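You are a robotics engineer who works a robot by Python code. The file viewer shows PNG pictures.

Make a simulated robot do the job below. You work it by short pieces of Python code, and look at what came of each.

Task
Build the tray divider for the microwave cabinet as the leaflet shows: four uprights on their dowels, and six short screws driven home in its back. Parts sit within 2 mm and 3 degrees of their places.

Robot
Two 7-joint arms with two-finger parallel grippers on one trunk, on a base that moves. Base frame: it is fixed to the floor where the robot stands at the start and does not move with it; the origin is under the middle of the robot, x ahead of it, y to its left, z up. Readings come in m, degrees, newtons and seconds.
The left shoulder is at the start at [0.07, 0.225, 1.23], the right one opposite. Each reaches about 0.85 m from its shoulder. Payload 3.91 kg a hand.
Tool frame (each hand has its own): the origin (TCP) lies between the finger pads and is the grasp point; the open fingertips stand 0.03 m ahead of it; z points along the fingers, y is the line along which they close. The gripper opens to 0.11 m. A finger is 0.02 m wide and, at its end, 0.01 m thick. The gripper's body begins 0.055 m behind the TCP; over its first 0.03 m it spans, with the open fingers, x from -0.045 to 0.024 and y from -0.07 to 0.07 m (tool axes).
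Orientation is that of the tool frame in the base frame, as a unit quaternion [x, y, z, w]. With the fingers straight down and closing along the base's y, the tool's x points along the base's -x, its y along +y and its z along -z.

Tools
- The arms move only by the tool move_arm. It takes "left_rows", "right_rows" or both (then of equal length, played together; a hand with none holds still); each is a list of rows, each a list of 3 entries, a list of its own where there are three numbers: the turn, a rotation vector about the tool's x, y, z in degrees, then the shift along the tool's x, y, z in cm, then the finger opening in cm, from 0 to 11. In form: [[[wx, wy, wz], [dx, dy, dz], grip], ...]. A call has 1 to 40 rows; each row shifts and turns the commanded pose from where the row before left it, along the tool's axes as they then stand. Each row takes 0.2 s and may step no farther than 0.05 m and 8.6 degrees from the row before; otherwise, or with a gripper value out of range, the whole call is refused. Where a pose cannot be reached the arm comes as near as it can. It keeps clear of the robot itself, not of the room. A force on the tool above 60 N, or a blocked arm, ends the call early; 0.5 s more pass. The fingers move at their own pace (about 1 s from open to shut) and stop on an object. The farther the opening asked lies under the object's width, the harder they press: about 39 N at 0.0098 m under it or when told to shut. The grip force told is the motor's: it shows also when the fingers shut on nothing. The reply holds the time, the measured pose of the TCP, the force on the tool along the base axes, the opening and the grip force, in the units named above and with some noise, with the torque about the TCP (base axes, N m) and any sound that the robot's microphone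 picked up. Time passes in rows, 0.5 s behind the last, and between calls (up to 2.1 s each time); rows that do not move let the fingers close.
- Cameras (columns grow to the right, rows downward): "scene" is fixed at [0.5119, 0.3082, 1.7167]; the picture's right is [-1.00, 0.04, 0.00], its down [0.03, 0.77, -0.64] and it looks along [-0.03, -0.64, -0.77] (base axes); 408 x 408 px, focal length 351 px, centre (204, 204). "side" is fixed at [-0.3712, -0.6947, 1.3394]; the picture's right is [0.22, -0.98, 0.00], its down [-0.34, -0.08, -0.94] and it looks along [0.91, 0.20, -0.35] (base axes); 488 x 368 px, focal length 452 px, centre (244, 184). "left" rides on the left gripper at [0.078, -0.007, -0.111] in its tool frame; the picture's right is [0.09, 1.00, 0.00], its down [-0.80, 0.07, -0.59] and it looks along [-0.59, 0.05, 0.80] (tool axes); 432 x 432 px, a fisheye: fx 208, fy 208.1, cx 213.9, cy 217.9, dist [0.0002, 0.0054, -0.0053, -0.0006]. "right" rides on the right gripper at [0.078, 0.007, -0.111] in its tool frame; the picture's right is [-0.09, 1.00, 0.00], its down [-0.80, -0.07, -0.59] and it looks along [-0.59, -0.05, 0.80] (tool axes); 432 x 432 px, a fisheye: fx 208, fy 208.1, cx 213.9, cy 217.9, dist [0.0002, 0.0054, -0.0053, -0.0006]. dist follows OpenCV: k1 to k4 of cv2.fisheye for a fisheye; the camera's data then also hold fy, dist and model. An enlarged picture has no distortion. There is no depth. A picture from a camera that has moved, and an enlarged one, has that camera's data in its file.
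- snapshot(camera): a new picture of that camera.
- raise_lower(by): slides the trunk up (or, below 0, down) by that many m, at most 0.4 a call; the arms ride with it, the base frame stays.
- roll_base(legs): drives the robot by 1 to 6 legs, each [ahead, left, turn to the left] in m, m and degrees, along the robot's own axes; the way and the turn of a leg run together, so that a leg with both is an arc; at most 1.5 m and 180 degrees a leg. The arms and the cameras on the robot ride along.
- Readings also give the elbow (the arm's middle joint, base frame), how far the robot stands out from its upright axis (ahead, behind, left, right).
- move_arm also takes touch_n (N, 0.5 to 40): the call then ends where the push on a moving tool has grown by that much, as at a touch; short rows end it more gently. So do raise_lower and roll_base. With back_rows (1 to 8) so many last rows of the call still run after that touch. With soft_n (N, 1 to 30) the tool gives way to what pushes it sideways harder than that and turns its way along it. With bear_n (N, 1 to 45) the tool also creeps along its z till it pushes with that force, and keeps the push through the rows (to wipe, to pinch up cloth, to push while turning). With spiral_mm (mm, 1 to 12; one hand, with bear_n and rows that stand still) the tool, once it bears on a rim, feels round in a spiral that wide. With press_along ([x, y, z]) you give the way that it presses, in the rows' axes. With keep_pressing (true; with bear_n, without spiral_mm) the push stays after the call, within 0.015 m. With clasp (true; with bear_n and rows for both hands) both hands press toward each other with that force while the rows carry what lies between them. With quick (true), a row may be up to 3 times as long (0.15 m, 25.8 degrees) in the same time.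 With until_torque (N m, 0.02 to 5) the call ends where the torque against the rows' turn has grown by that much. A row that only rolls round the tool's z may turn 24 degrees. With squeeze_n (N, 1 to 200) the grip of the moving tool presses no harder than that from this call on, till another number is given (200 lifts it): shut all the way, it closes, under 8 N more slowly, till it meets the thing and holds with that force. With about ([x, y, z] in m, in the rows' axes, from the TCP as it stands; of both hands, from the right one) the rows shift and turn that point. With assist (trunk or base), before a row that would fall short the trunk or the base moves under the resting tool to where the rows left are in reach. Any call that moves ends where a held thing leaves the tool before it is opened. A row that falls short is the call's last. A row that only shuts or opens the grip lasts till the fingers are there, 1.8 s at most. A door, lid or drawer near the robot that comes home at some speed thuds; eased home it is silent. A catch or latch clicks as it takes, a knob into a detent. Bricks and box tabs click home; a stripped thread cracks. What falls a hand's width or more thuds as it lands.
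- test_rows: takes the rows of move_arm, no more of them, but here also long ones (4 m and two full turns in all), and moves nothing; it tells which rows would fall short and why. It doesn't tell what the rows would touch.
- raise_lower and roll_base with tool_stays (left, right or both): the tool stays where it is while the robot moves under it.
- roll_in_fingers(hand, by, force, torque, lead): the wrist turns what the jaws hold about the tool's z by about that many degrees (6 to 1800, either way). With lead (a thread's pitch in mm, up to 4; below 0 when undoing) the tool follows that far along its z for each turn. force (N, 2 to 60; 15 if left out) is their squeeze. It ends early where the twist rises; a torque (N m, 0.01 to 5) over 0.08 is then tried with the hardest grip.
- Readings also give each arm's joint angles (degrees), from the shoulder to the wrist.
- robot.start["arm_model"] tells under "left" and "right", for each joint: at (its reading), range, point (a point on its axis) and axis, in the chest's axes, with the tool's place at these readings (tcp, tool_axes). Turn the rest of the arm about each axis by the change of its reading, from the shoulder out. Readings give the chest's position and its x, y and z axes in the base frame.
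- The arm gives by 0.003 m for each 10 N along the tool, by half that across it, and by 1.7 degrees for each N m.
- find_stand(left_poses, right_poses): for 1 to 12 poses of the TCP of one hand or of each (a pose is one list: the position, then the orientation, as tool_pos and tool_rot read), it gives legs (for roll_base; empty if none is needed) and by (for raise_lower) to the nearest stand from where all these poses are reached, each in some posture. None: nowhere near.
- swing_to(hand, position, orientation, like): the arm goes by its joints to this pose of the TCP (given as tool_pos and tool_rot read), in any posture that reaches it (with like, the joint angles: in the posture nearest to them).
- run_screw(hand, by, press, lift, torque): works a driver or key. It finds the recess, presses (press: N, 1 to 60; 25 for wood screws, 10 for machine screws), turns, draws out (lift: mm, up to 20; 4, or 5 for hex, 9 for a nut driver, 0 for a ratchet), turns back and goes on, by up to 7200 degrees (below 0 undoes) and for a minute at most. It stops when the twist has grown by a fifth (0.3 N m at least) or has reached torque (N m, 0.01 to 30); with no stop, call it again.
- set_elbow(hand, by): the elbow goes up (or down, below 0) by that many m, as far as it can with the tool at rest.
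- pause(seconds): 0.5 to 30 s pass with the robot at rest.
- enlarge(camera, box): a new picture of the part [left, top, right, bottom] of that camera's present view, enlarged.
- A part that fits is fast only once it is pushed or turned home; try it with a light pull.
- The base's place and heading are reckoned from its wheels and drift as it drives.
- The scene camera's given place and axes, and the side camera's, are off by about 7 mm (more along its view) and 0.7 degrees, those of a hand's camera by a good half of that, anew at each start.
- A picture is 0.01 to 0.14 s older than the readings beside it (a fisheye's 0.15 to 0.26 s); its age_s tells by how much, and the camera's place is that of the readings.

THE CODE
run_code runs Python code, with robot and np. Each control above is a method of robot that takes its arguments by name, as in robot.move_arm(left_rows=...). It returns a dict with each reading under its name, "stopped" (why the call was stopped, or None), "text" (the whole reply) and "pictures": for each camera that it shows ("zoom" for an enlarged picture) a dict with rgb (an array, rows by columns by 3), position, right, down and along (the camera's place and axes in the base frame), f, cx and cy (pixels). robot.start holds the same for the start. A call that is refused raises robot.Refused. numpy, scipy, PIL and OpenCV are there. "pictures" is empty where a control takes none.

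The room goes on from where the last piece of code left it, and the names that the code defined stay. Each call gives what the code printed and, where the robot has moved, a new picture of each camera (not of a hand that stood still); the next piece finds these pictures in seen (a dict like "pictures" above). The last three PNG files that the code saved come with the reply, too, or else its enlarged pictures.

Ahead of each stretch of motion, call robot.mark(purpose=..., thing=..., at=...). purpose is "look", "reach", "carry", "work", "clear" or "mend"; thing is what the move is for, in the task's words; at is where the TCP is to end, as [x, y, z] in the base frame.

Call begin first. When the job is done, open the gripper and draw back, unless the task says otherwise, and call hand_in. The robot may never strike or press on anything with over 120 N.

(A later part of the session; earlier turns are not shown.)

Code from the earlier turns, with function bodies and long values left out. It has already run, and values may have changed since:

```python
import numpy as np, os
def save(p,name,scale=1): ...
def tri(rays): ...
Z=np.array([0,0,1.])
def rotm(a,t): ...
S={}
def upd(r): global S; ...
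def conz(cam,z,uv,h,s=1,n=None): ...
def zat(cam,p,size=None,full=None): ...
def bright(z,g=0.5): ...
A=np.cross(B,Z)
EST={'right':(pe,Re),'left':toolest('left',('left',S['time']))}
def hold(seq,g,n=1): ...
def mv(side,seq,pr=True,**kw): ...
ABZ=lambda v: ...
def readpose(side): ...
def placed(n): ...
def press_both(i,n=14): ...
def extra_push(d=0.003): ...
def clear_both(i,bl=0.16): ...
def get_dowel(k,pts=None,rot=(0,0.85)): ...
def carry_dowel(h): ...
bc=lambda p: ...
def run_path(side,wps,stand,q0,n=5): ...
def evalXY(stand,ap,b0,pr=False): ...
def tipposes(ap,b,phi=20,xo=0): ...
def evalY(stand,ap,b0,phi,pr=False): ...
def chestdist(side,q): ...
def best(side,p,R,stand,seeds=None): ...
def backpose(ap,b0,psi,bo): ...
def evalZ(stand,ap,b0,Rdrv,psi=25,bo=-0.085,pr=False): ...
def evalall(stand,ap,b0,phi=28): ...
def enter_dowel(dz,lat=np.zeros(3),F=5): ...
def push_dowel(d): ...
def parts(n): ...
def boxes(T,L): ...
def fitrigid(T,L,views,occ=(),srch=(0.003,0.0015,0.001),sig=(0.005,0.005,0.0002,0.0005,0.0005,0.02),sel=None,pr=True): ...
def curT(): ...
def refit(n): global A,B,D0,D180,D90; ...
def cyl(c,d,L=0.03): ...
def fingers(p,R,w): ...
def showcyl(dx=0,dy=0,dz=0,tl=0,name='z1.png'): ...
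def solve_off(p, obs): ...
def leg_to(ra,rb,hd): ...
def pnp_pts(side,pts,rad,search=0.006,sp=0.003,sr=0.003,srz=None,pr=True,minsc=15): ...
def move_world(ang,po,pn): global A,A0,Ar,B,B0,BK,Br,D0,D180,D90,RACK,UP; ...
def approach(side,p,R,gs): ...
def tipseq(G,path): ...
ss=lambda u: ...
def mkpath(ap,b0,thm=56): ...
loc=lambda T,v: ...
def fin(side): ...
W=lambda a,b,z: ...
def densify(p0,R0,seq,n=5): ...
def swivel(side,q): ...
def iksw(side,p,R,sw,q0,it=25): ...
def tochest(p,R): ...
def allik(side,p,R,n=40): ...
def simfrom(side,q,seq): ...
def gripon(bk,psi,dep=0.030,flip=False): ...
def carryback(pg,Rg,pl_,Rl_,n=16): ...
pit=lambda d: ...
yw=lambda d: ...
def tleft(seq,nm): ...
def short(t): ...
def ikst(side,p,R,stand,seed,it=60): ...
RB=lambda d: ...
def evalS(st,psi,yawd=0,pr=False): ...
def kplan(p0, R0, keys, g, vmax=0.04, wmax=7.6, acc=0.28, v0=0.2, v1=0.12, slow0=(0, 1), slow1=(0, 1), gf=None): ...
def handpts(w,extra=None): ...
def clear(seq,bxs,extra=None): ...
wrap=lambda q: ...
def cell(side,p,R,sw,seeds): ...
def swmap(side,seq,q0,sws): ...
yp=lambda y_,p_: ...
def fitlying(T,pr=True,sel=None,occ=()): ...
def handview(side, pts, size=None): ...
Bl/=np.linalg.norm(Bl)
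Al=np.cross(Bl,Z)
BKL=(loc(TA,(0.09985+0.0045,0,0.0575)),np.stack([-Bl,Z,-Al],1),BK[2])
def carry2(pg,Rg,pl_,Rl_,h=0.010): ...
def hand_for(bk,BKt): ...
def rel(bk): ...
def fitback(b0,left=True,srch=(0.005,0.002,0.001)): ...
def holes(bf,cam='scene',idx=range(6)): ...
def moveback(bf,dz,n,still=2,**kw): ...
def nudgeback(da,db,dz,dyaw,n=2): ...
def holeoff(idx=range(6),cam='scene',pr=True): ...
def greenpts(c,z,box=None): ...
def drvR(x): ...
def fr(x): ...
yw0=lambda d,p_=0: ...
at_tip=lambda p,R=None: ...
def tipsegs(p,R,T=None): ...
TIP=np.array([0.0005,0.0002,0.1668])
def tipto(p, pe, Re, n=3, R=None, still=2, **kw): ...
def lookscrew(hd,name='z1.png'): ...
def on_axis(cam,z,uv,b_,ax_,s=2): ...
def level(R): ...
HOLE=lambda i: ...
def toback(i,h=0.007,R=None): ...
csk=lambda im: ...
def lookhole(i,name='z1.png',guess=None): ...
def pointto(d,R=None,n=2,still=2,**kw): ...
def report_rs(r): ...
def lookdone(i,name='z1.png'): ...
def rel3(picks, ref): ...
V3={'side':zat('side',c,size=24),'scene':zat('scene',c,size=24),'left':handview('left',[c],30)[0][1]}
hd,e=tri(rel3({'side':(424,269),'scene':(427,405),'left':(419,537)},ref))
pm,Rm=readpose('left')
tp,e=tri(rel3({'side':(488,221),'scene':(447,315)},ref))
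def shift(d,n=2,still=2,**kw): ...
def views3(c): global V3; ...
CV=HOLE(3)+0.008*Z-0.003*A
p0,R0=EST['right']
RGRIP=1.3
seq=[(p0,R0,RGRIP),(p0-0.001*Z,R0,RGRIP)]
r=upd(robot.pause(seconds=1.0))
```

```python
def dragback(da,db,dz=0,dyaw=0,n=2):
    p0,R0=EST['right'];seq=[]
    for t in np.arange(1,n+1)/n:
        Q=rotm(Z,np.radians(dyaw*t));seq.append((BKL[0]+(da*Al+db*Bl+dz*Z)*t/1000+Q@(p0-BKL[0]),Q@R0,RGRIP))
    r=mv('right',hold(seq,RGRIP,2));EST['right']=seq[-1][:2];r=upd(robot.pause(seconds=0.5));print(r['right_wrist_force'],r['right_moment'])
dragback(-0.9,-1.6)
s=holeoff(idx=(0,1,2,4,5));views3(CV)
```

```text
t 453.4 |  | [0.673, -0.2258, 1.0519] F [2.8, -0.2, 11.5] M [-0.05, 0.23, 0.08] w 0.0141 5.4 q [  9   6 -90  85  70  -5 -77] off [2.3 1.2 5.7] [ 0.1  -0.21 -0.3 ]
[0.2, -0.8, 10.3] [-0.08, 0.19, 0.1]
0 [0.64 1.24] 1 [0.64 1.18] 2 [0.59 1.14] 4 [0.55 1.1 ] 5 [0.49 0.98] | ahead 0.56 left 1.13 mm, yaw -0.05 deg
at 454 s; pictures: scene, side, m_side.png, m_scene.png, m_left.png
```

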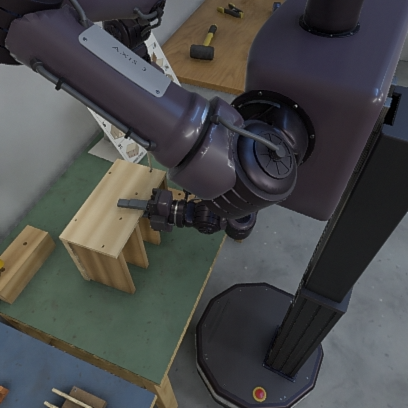

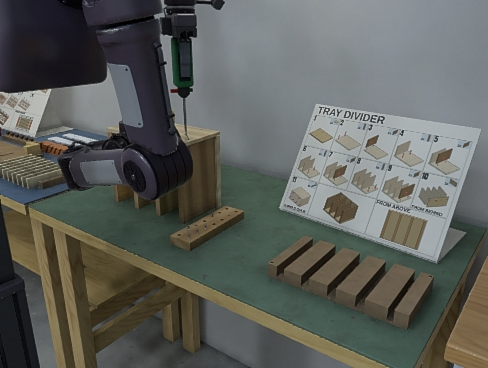

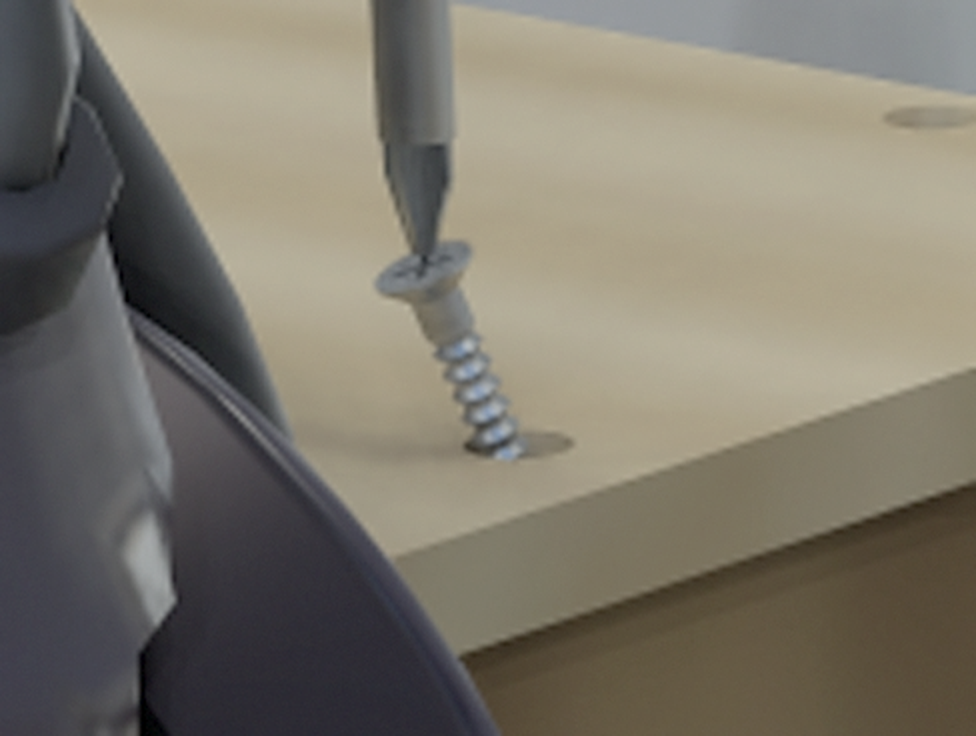

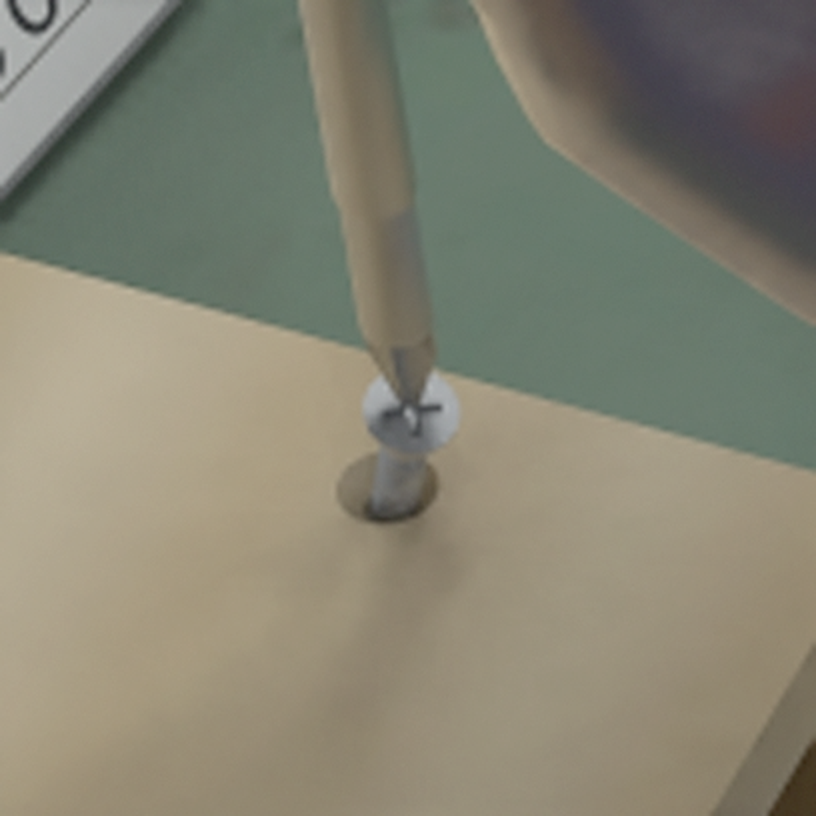

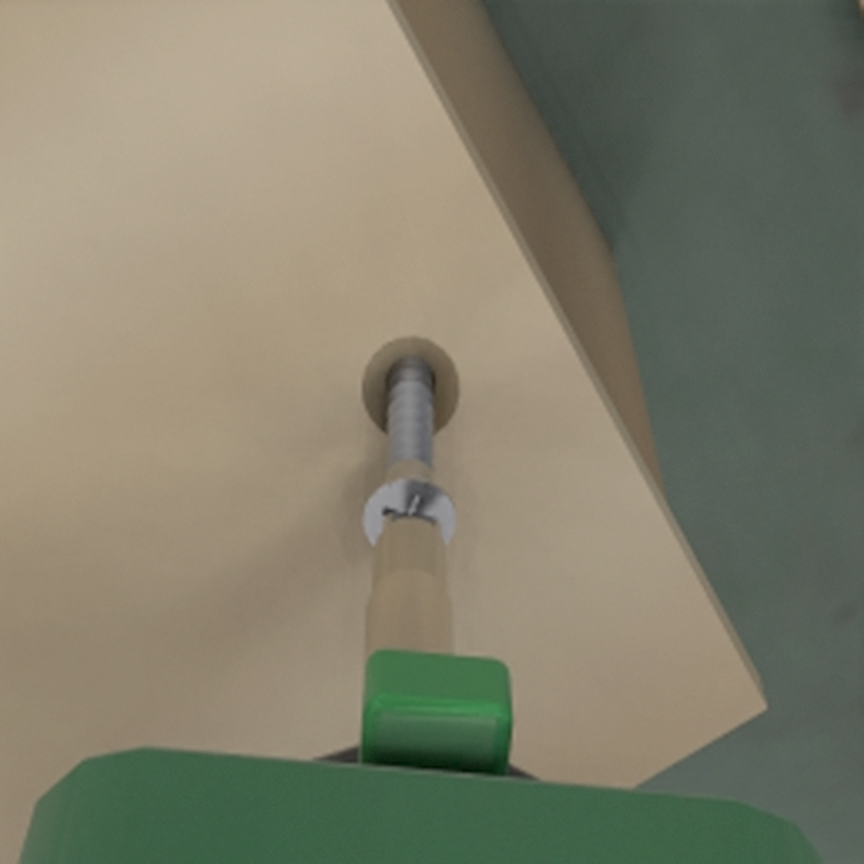

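```python
dragback(0,-0.3,dz=3.2)
s=holeoff(idx=(0,1,2,4,5))
```

```text
t 455.0 |  | [0.6725, -0.226, 1.0522] F [2.0, 0.9, 6.1] M [-0.03, 0.07, 0.0] w 0.0135 3.2 q [  9   6 -90  86  70  -5 -77] off [1.9 1.3 2.8] [ 0.1  -0.21 -0.3 ]
[1.9, 1.2, 6.7] [-0.04, 0.09, 0.0]
0 [0.76 1.08] 1 [0.72 1.03] 2 [0.65 1.04] 4 [0.63 0.95] 5 [0.52 0.84] | ahead 0.63 left 0.99 mm, yaw -0.06 deg
at 456 s; pictures: scene, side, 1839_zoom.png, 1840_zoom.png, 1841_zoom.png
```

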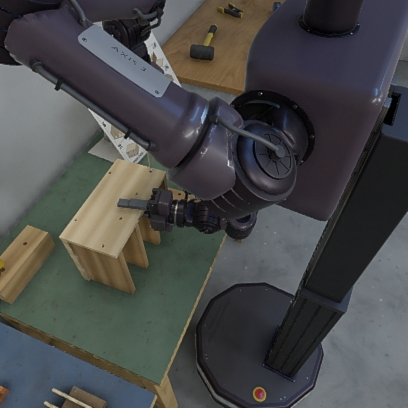

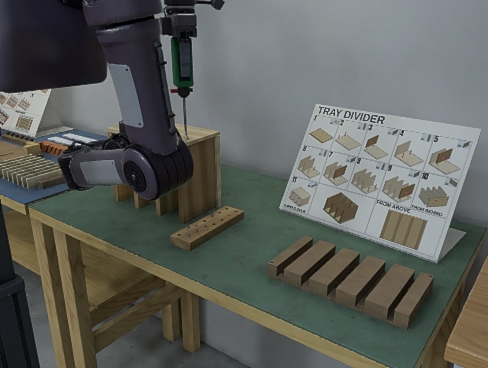

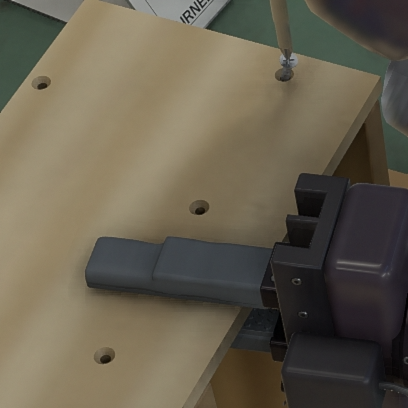

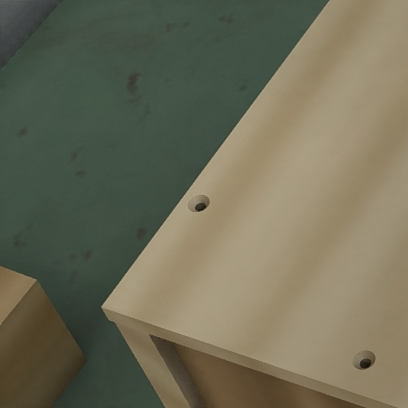

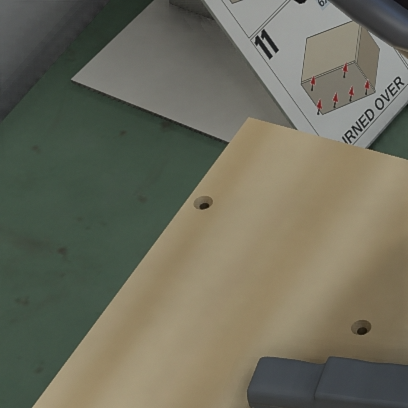

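```python
dragback(-1.0,-1.3,dz=0.3)
s=holeoff(idx=(0,1,2,4,5));views3(CV)
```

```text
t 456.4 |  | [0.6701, -0.2273, 1.0519] F [2.1, 1.1, 5.8] M [-0.05, 0.09, 0.02] w 0.0134 2.9 q [  9   6 -90  86  70  -5 -77] off [0.9 0.8 2.2] [ 0.1  -0.21 -0.3 ]
[2.5, 0.7, 5.7] [-0.05, 0.1, -0.01]
0 [0.7  1.02] 1 [0.69 0.99] 2 [0.59 0.98] 4 [0.61 0.91] 5 [0.47 0.78] | ahead 0.58 left 0.94 mm, yaw -0.06 deg
at 457 s; pictures: scene, side, m_side.png, m_scene.png, m_left.png
```

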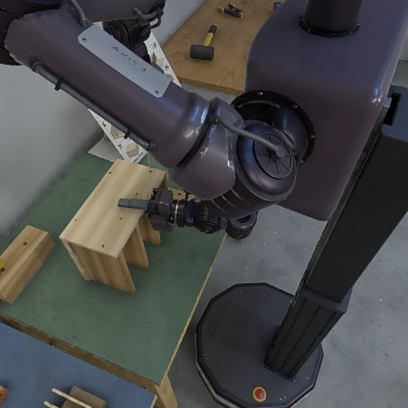

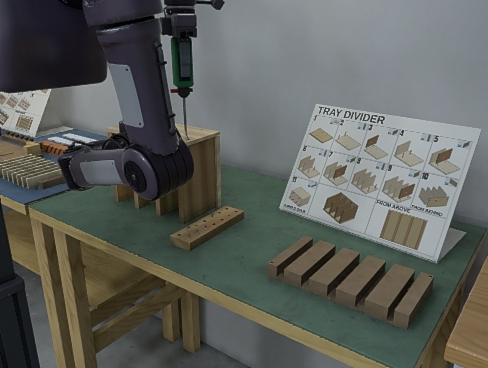

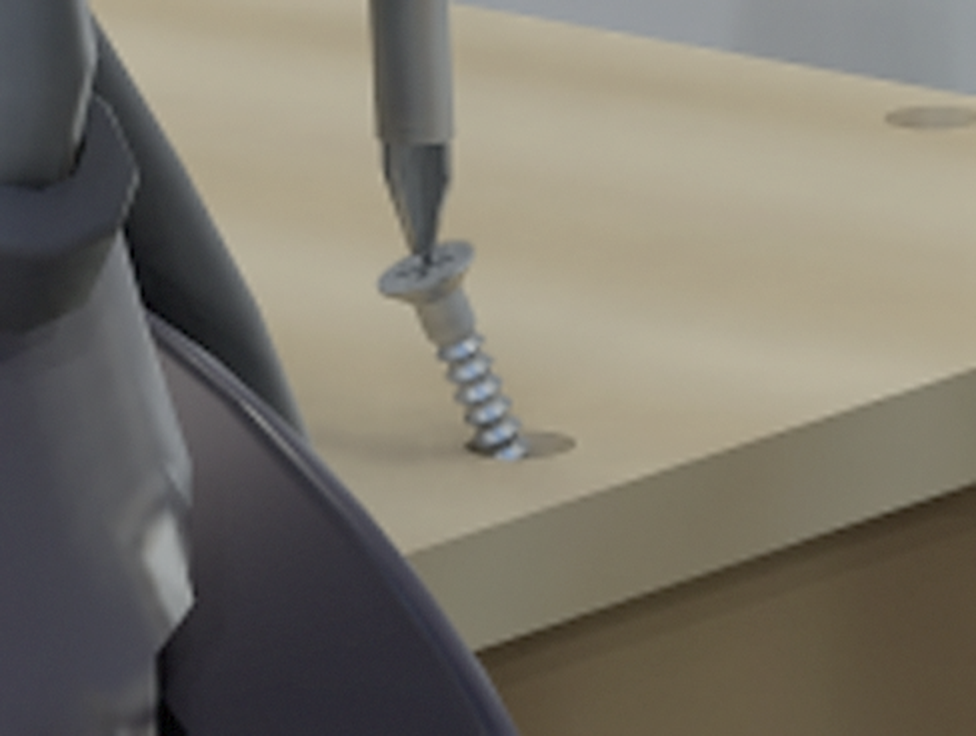

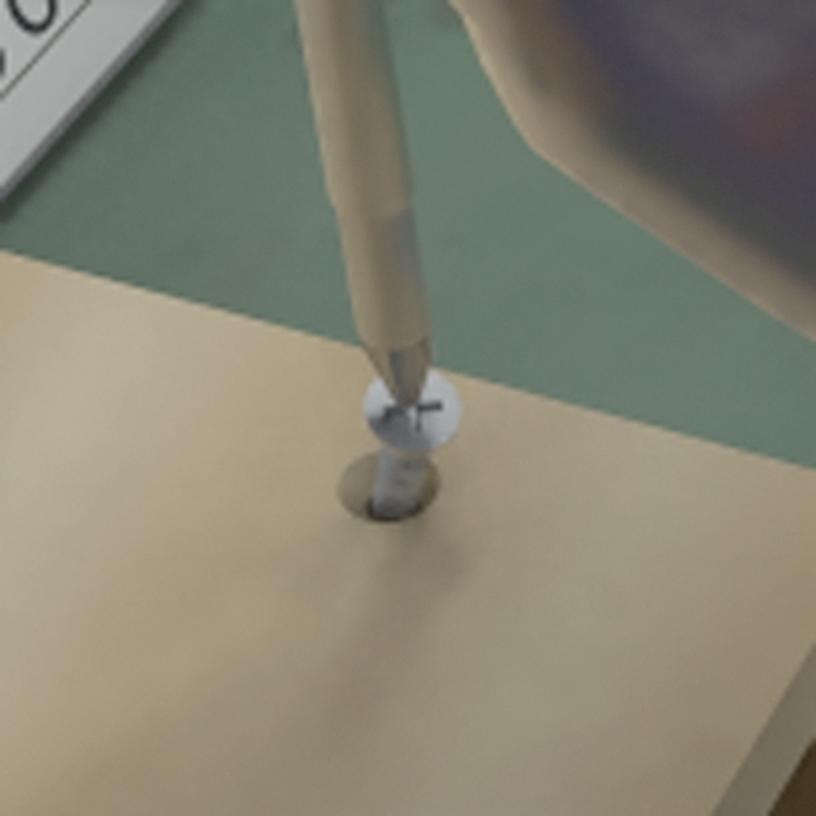

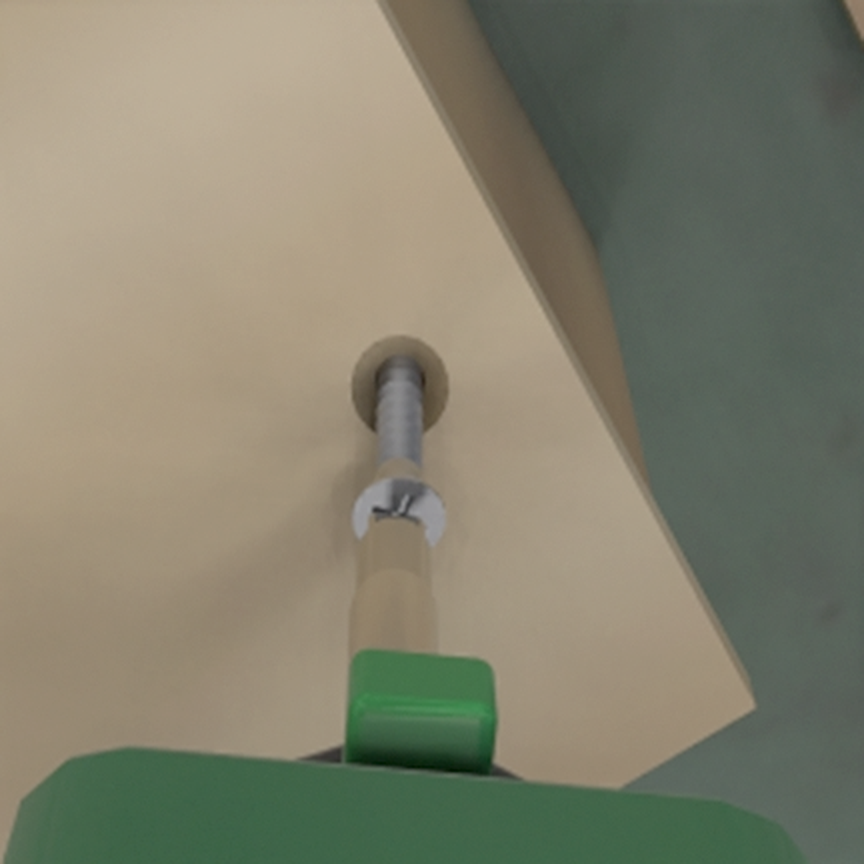

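```python
ref={'side':(521,444),'scene':(388.5,486),'left':(400,384)}
HC=conz('scene',V3['scene'],ref['scene'],HOLE(3)[2],s=2);print('hole',ABZ(HC-HOLE(3)))
hd,e=tri(rel3({'side':(426,267),'scene':(413,410),'left':(400,515)},ref));print('head',ABZ(hd-HC),e)
tp,e=tri(rel3({'side':(421,258),'scene':(407,406)},ref));print('bit tip',ABZ(tp-HC),e)
robot.mark(purpose='mend',thing='the leaning first screw',at=(hd-Rm@TIP).tolist())
p0,R0=EST['left'];d=(hd-tp)*[1,1,0]
seq=[(p0+d,R0,0),(p0+d,R0,0)]+[(p0+d+(hd[2]-tp[2]-x)*Z,R0,0) for x in(0.0005,0.0012,0.0018)]
r=mv('left',hold(seq,0,2));EST['left']=seq[-1][:2];r=upd(robot.pause(seconds=0.5));print(r['left_wrist_force'],r['left_moment']);views3(CV)
```

```text
hole [0.52 0.93 0.  ]
head [-5.88  3.54 14.38] [np.float64(0.1), np.float64(0.1), np.float64(0.0)]
bit tip [-5.71  4.04 15.06] [np.float64(0.1), np.float64(0.1)]
t 458.5 |  | [0.6271, -0.3318, 1.2392] F [0.3, 1.1, 0.8] M [0.08, -0.08, 0.0] w 0.0417 38.6 q [ 127   14 -111  111  -67   29  -23] off [ 2.5  0.5 -0. ] [ 0.1   0.01 -0.07]
[-0.5, -0.5, 1.1] [0.08, -0.03, 0.0]
at 459 s; pictures: scene, side, m_side.png, m_scene.png, m_left.png
```

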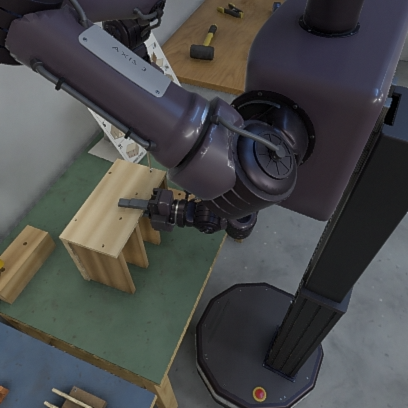

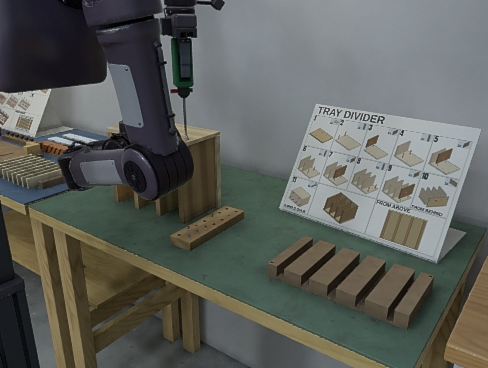

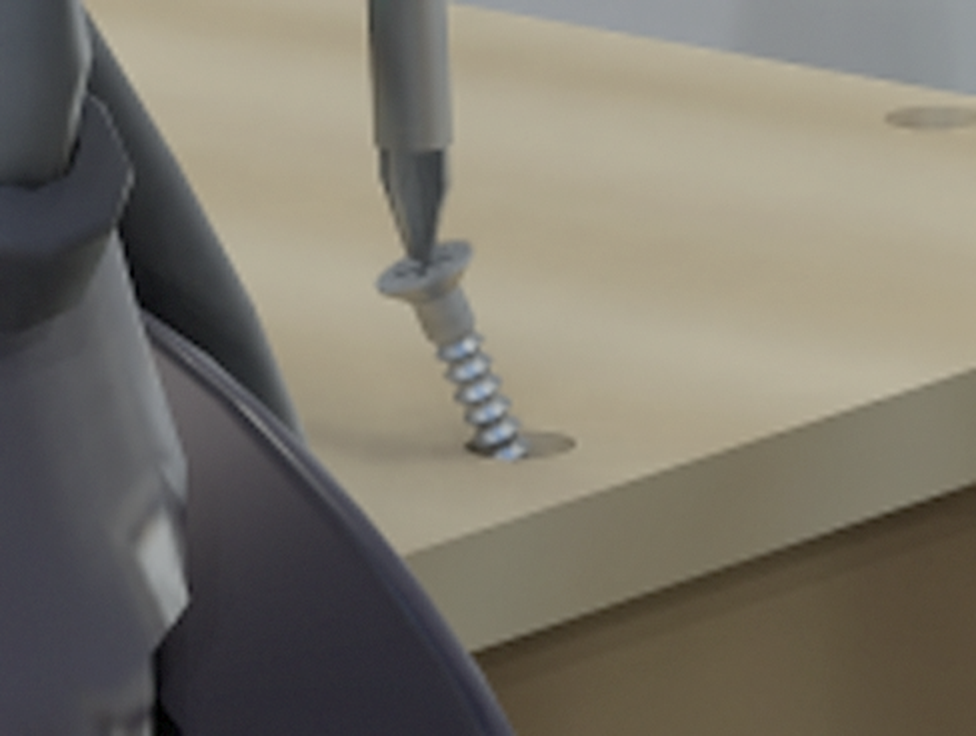

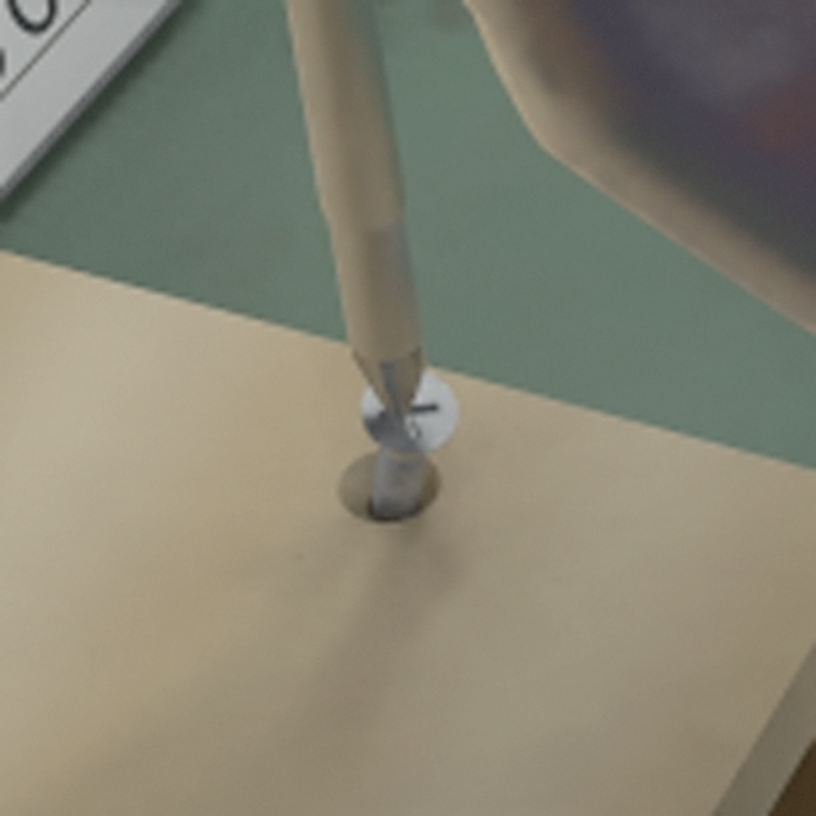

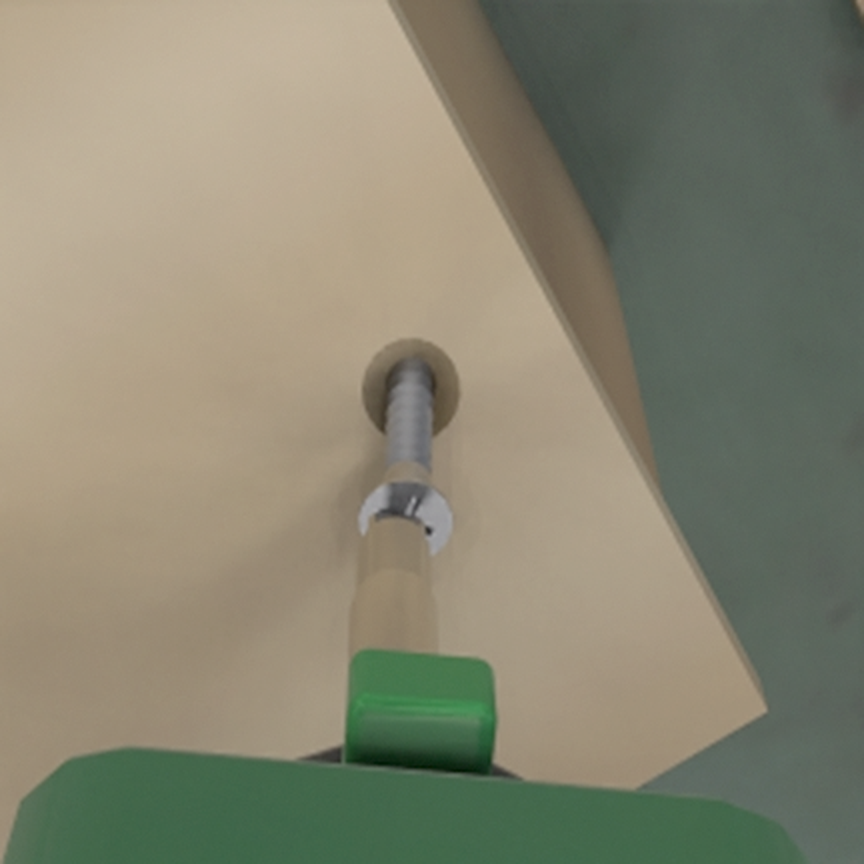

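```python
ref={'side':(521,444),'scene':(388.5,486),'left':(411,387)}
hd,e=tri(rel3({'side':(425,267),'scene':(410,410),'left':(406,520)},ref));print('head',ABZ(hd-HC),e)
tp,e=tri(rel3({'side':(420,266),'scene':(398,415)},ref));print('bit tip',ABZ(tp-HC),e)
p0,R0=EST['left'];d=(hd-tp)*[1,1,0]*1.25;print(ABZ(d))
seq=[(p0+0.001*Z+0.4*d,R0,0),(p0+0.001*Z+d,R0,0),(p0+0.001*Z+d,R0,0),(p0+0.0004*Z+d,R0,0)]
r=mv('left',hold(seq,0,2));EST['left']=seq[-1][:2];r=upd(robot.pause(seconds=0.5));print(r['left_wrist_force'],r['left_moment']);views3(CV)
```

```text
head [-5.73  3.8  14.41] [np.float64(0.1), np.float64(0.1), np.float64(0.1)]
bit tip [-5.13  4.63 14.3 ] [np.float64(0.2), np.float64(0.2)]
[-0.75 -1.04  0.  ]
t 460.3 |  | [0.6252, -0.3324, 1.2407] F [-0.4, 0.7, -1.4] M [0.11, 0.0, -0.04] w 0.0417 38.8 q [ 127   14 -111  111  -67   30  -23] off [1.7 0.6 1.1] [ 0.31  0.15 -0.13]
[-0.2, 0.3, -0.9] [0.06, 0.02, -0.01]
at 461 s; pictures: scene, side, m_side.png, m_scene.png, m_left.png
```

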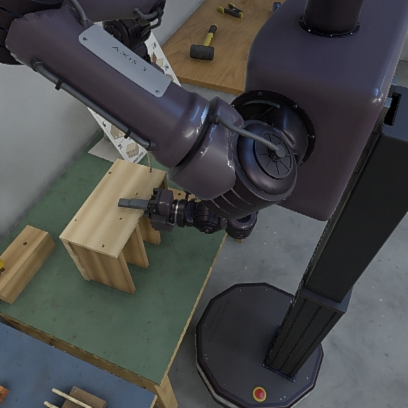

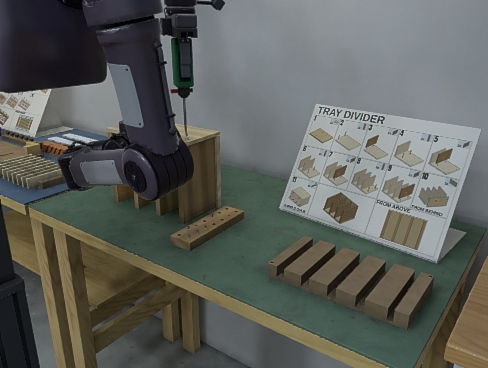

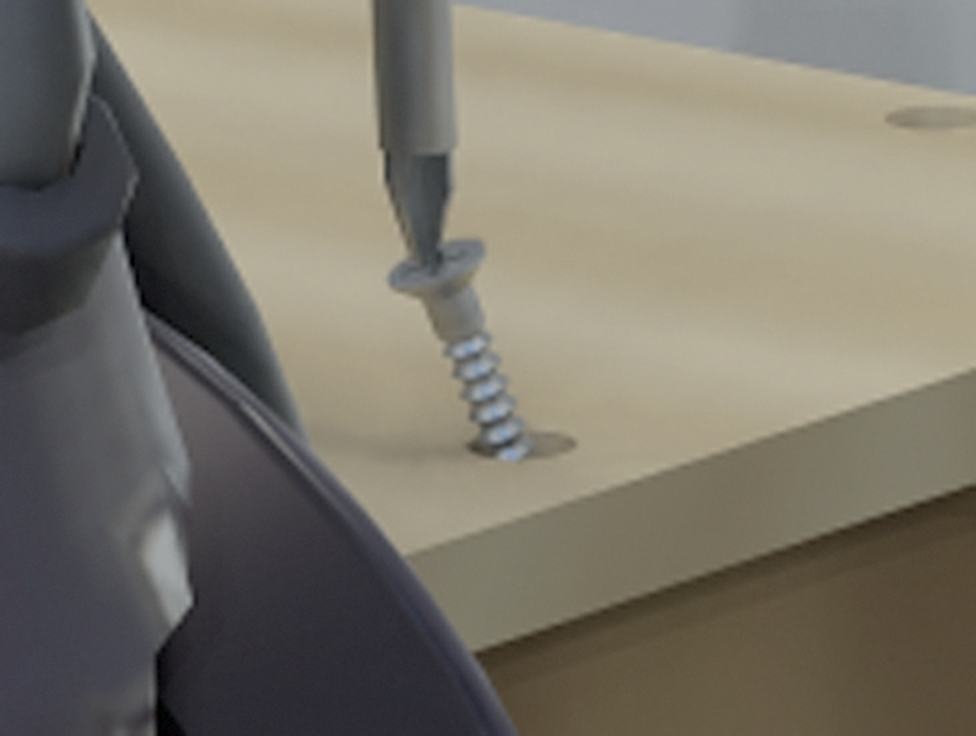

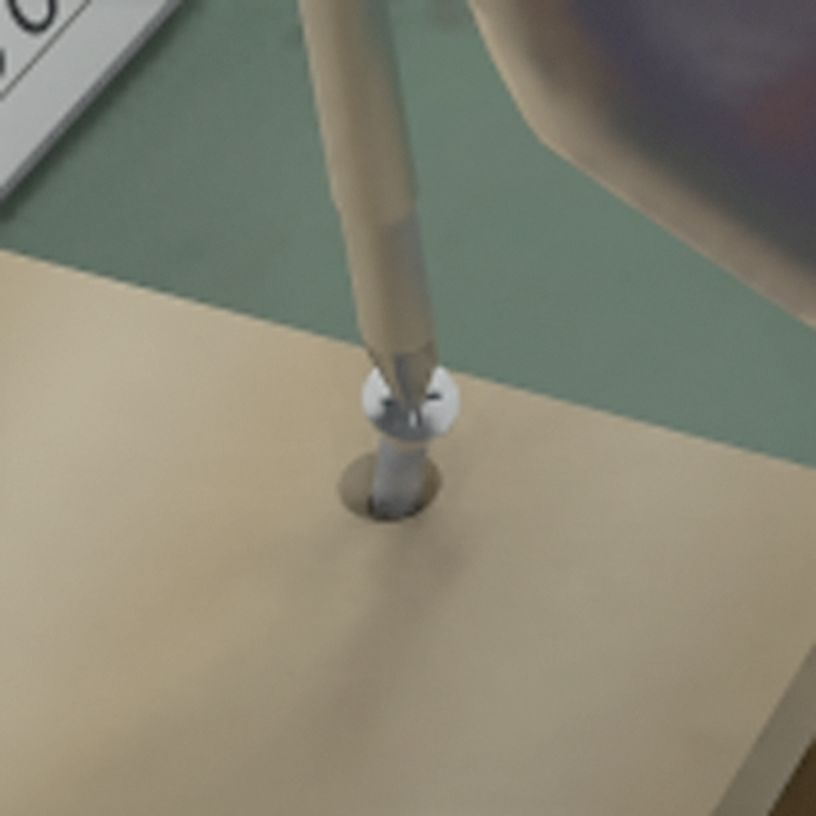

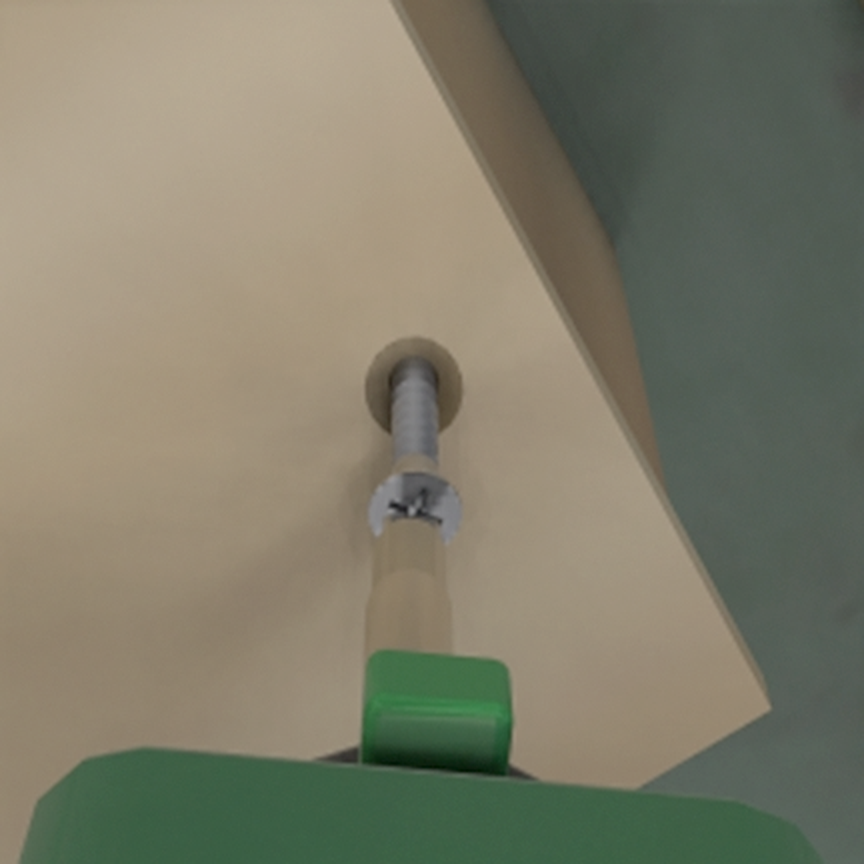

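```python
r=shift((3.2*Al-2.4*Bl)/1000,n=5);r=upd(robot.pause(seconds=0.5));print(r['left_wrist_force'],r['left_moment']);views3(CV)
```

```text
t 462.3 |  | [0.6266, -0.3362, 1.2402] F [-1.1, 1.0, 2.1] M [0.22, 0.17, 0.01] w 0.0417 39.1 q [ 127   14 -111  110  -67   30  -24] off [1.1 0.2 0.6] [0.33 0.41 0.03]
[-0.8, 1.0, 2.7] [0.15, 0.15, -0.01]
at 463 s; pictures: scene, left, side, m_side.png, m_scene.png, m_left.png
```

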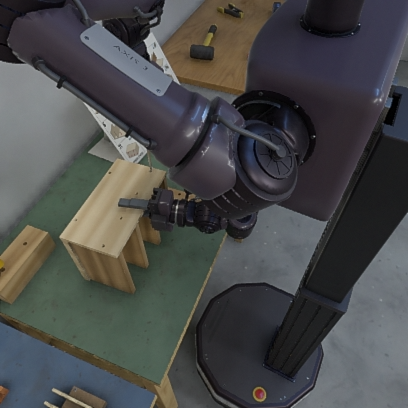

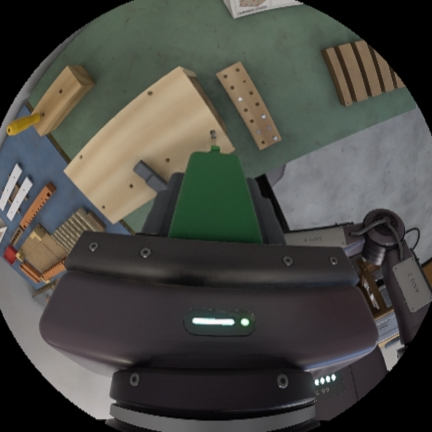

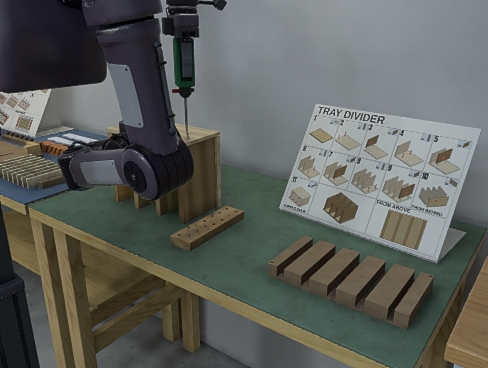

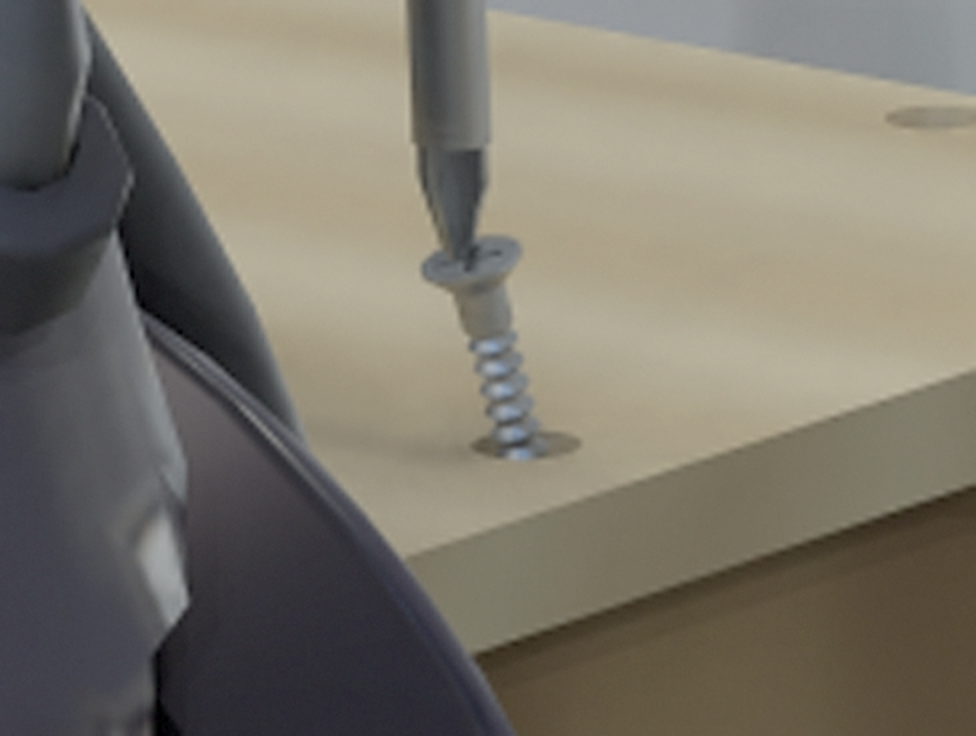

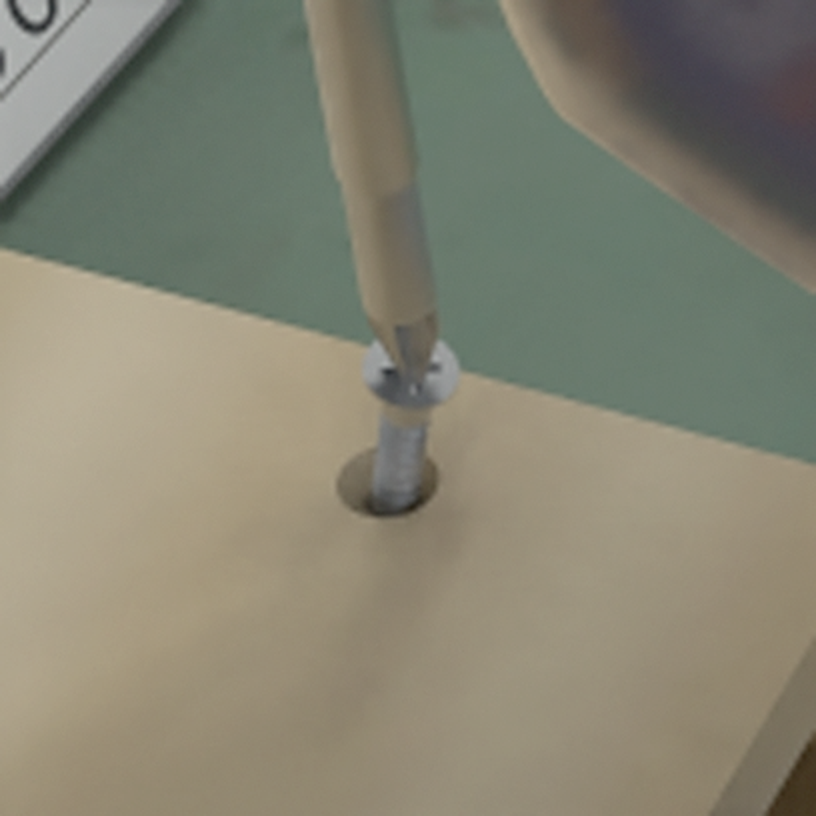

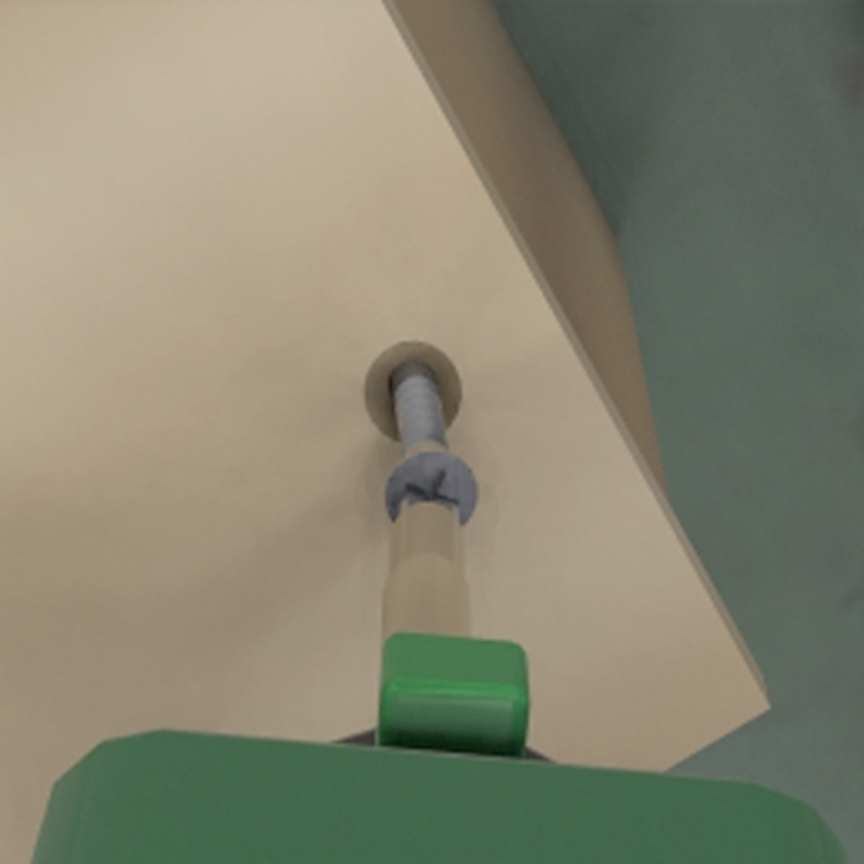

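```python
def screwstate(ref,head,tip,low):
    global HC
    HC=conz('scene',V3['scene'],ref['scene'],HOLE(3)[2],s=2);n0=HOLE(3);print('hole',ABZ(HC-n0))
    hd,e=tri(rel3(head,ref));print('head',ABZ(hd-n0),e);tp=None
    if tip: tp,e=tri(rel3(tip,ref));print('bit tip',ABZ(tp-n0),e)
    ns=[np.cross(d,hd-o) for o,d in rel3(low,ref)];ns=[n/np.linalg.norm(n) for n in ns]
    ax=np.linalg.svd(np.array(ns))[2][2];ax*=-np.sign(ax[2]);print('lean %.1f'%np.degrees(np.arccos(-ax[2])),'point',ABZ(hd+0.025*ax-n0));return hd,tp,ax
hd,tp,ax=screwstate({'side':(526,444),'scene':(387.5,482),'left':(413,391)},{'side':(471,260),'scene':(412,371),'left':(432,493)},{'side':(459,262),'scene':(415,378)},{'side':(518,448),'scene':(395,500),'left':(417,391)})
d=(HOLE(3)+0.00015*Al+0.0002*Bl-hd)*[1,1,0];print(ABZ(d))
r=shift(d+0.0008*Z,n=5);r=upd(robot.pause(seconds=0.5));print(r['left_wrist_force'],r['left_moment']);views3(CV)
```

```text
hole [0.8  0.55 0.  ]
head [-3.72  1.26 15.1 ] [np.float64(0.0), np.float64(0.1), np.float64(0.1)]
bit tip [-4.35  1.83 15.03] [np.float64(0.0), np.float64(0.0)]
lean 13.7 point [ 2.11  0.14 -9.18]
[ 3.87 -1.06  0.  ]
t 464.6 |  | [0.6302, -0.3389, 1.2416] F [-0.1, -0.7, -1.1] M [-0.03, -0.01, 0.03] w 0.0417 38.8 q [ 127   14 -111  109  -67   30  -24] off [1.5 0.  1.2] [0.06 0.17 0.03]
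[0.5, 0.5, -1.3] [0.05, -0.01, -0.01]
at 465 s; pictures: scene, left, side, m_side.png, m_scene.png, m_left.png
```

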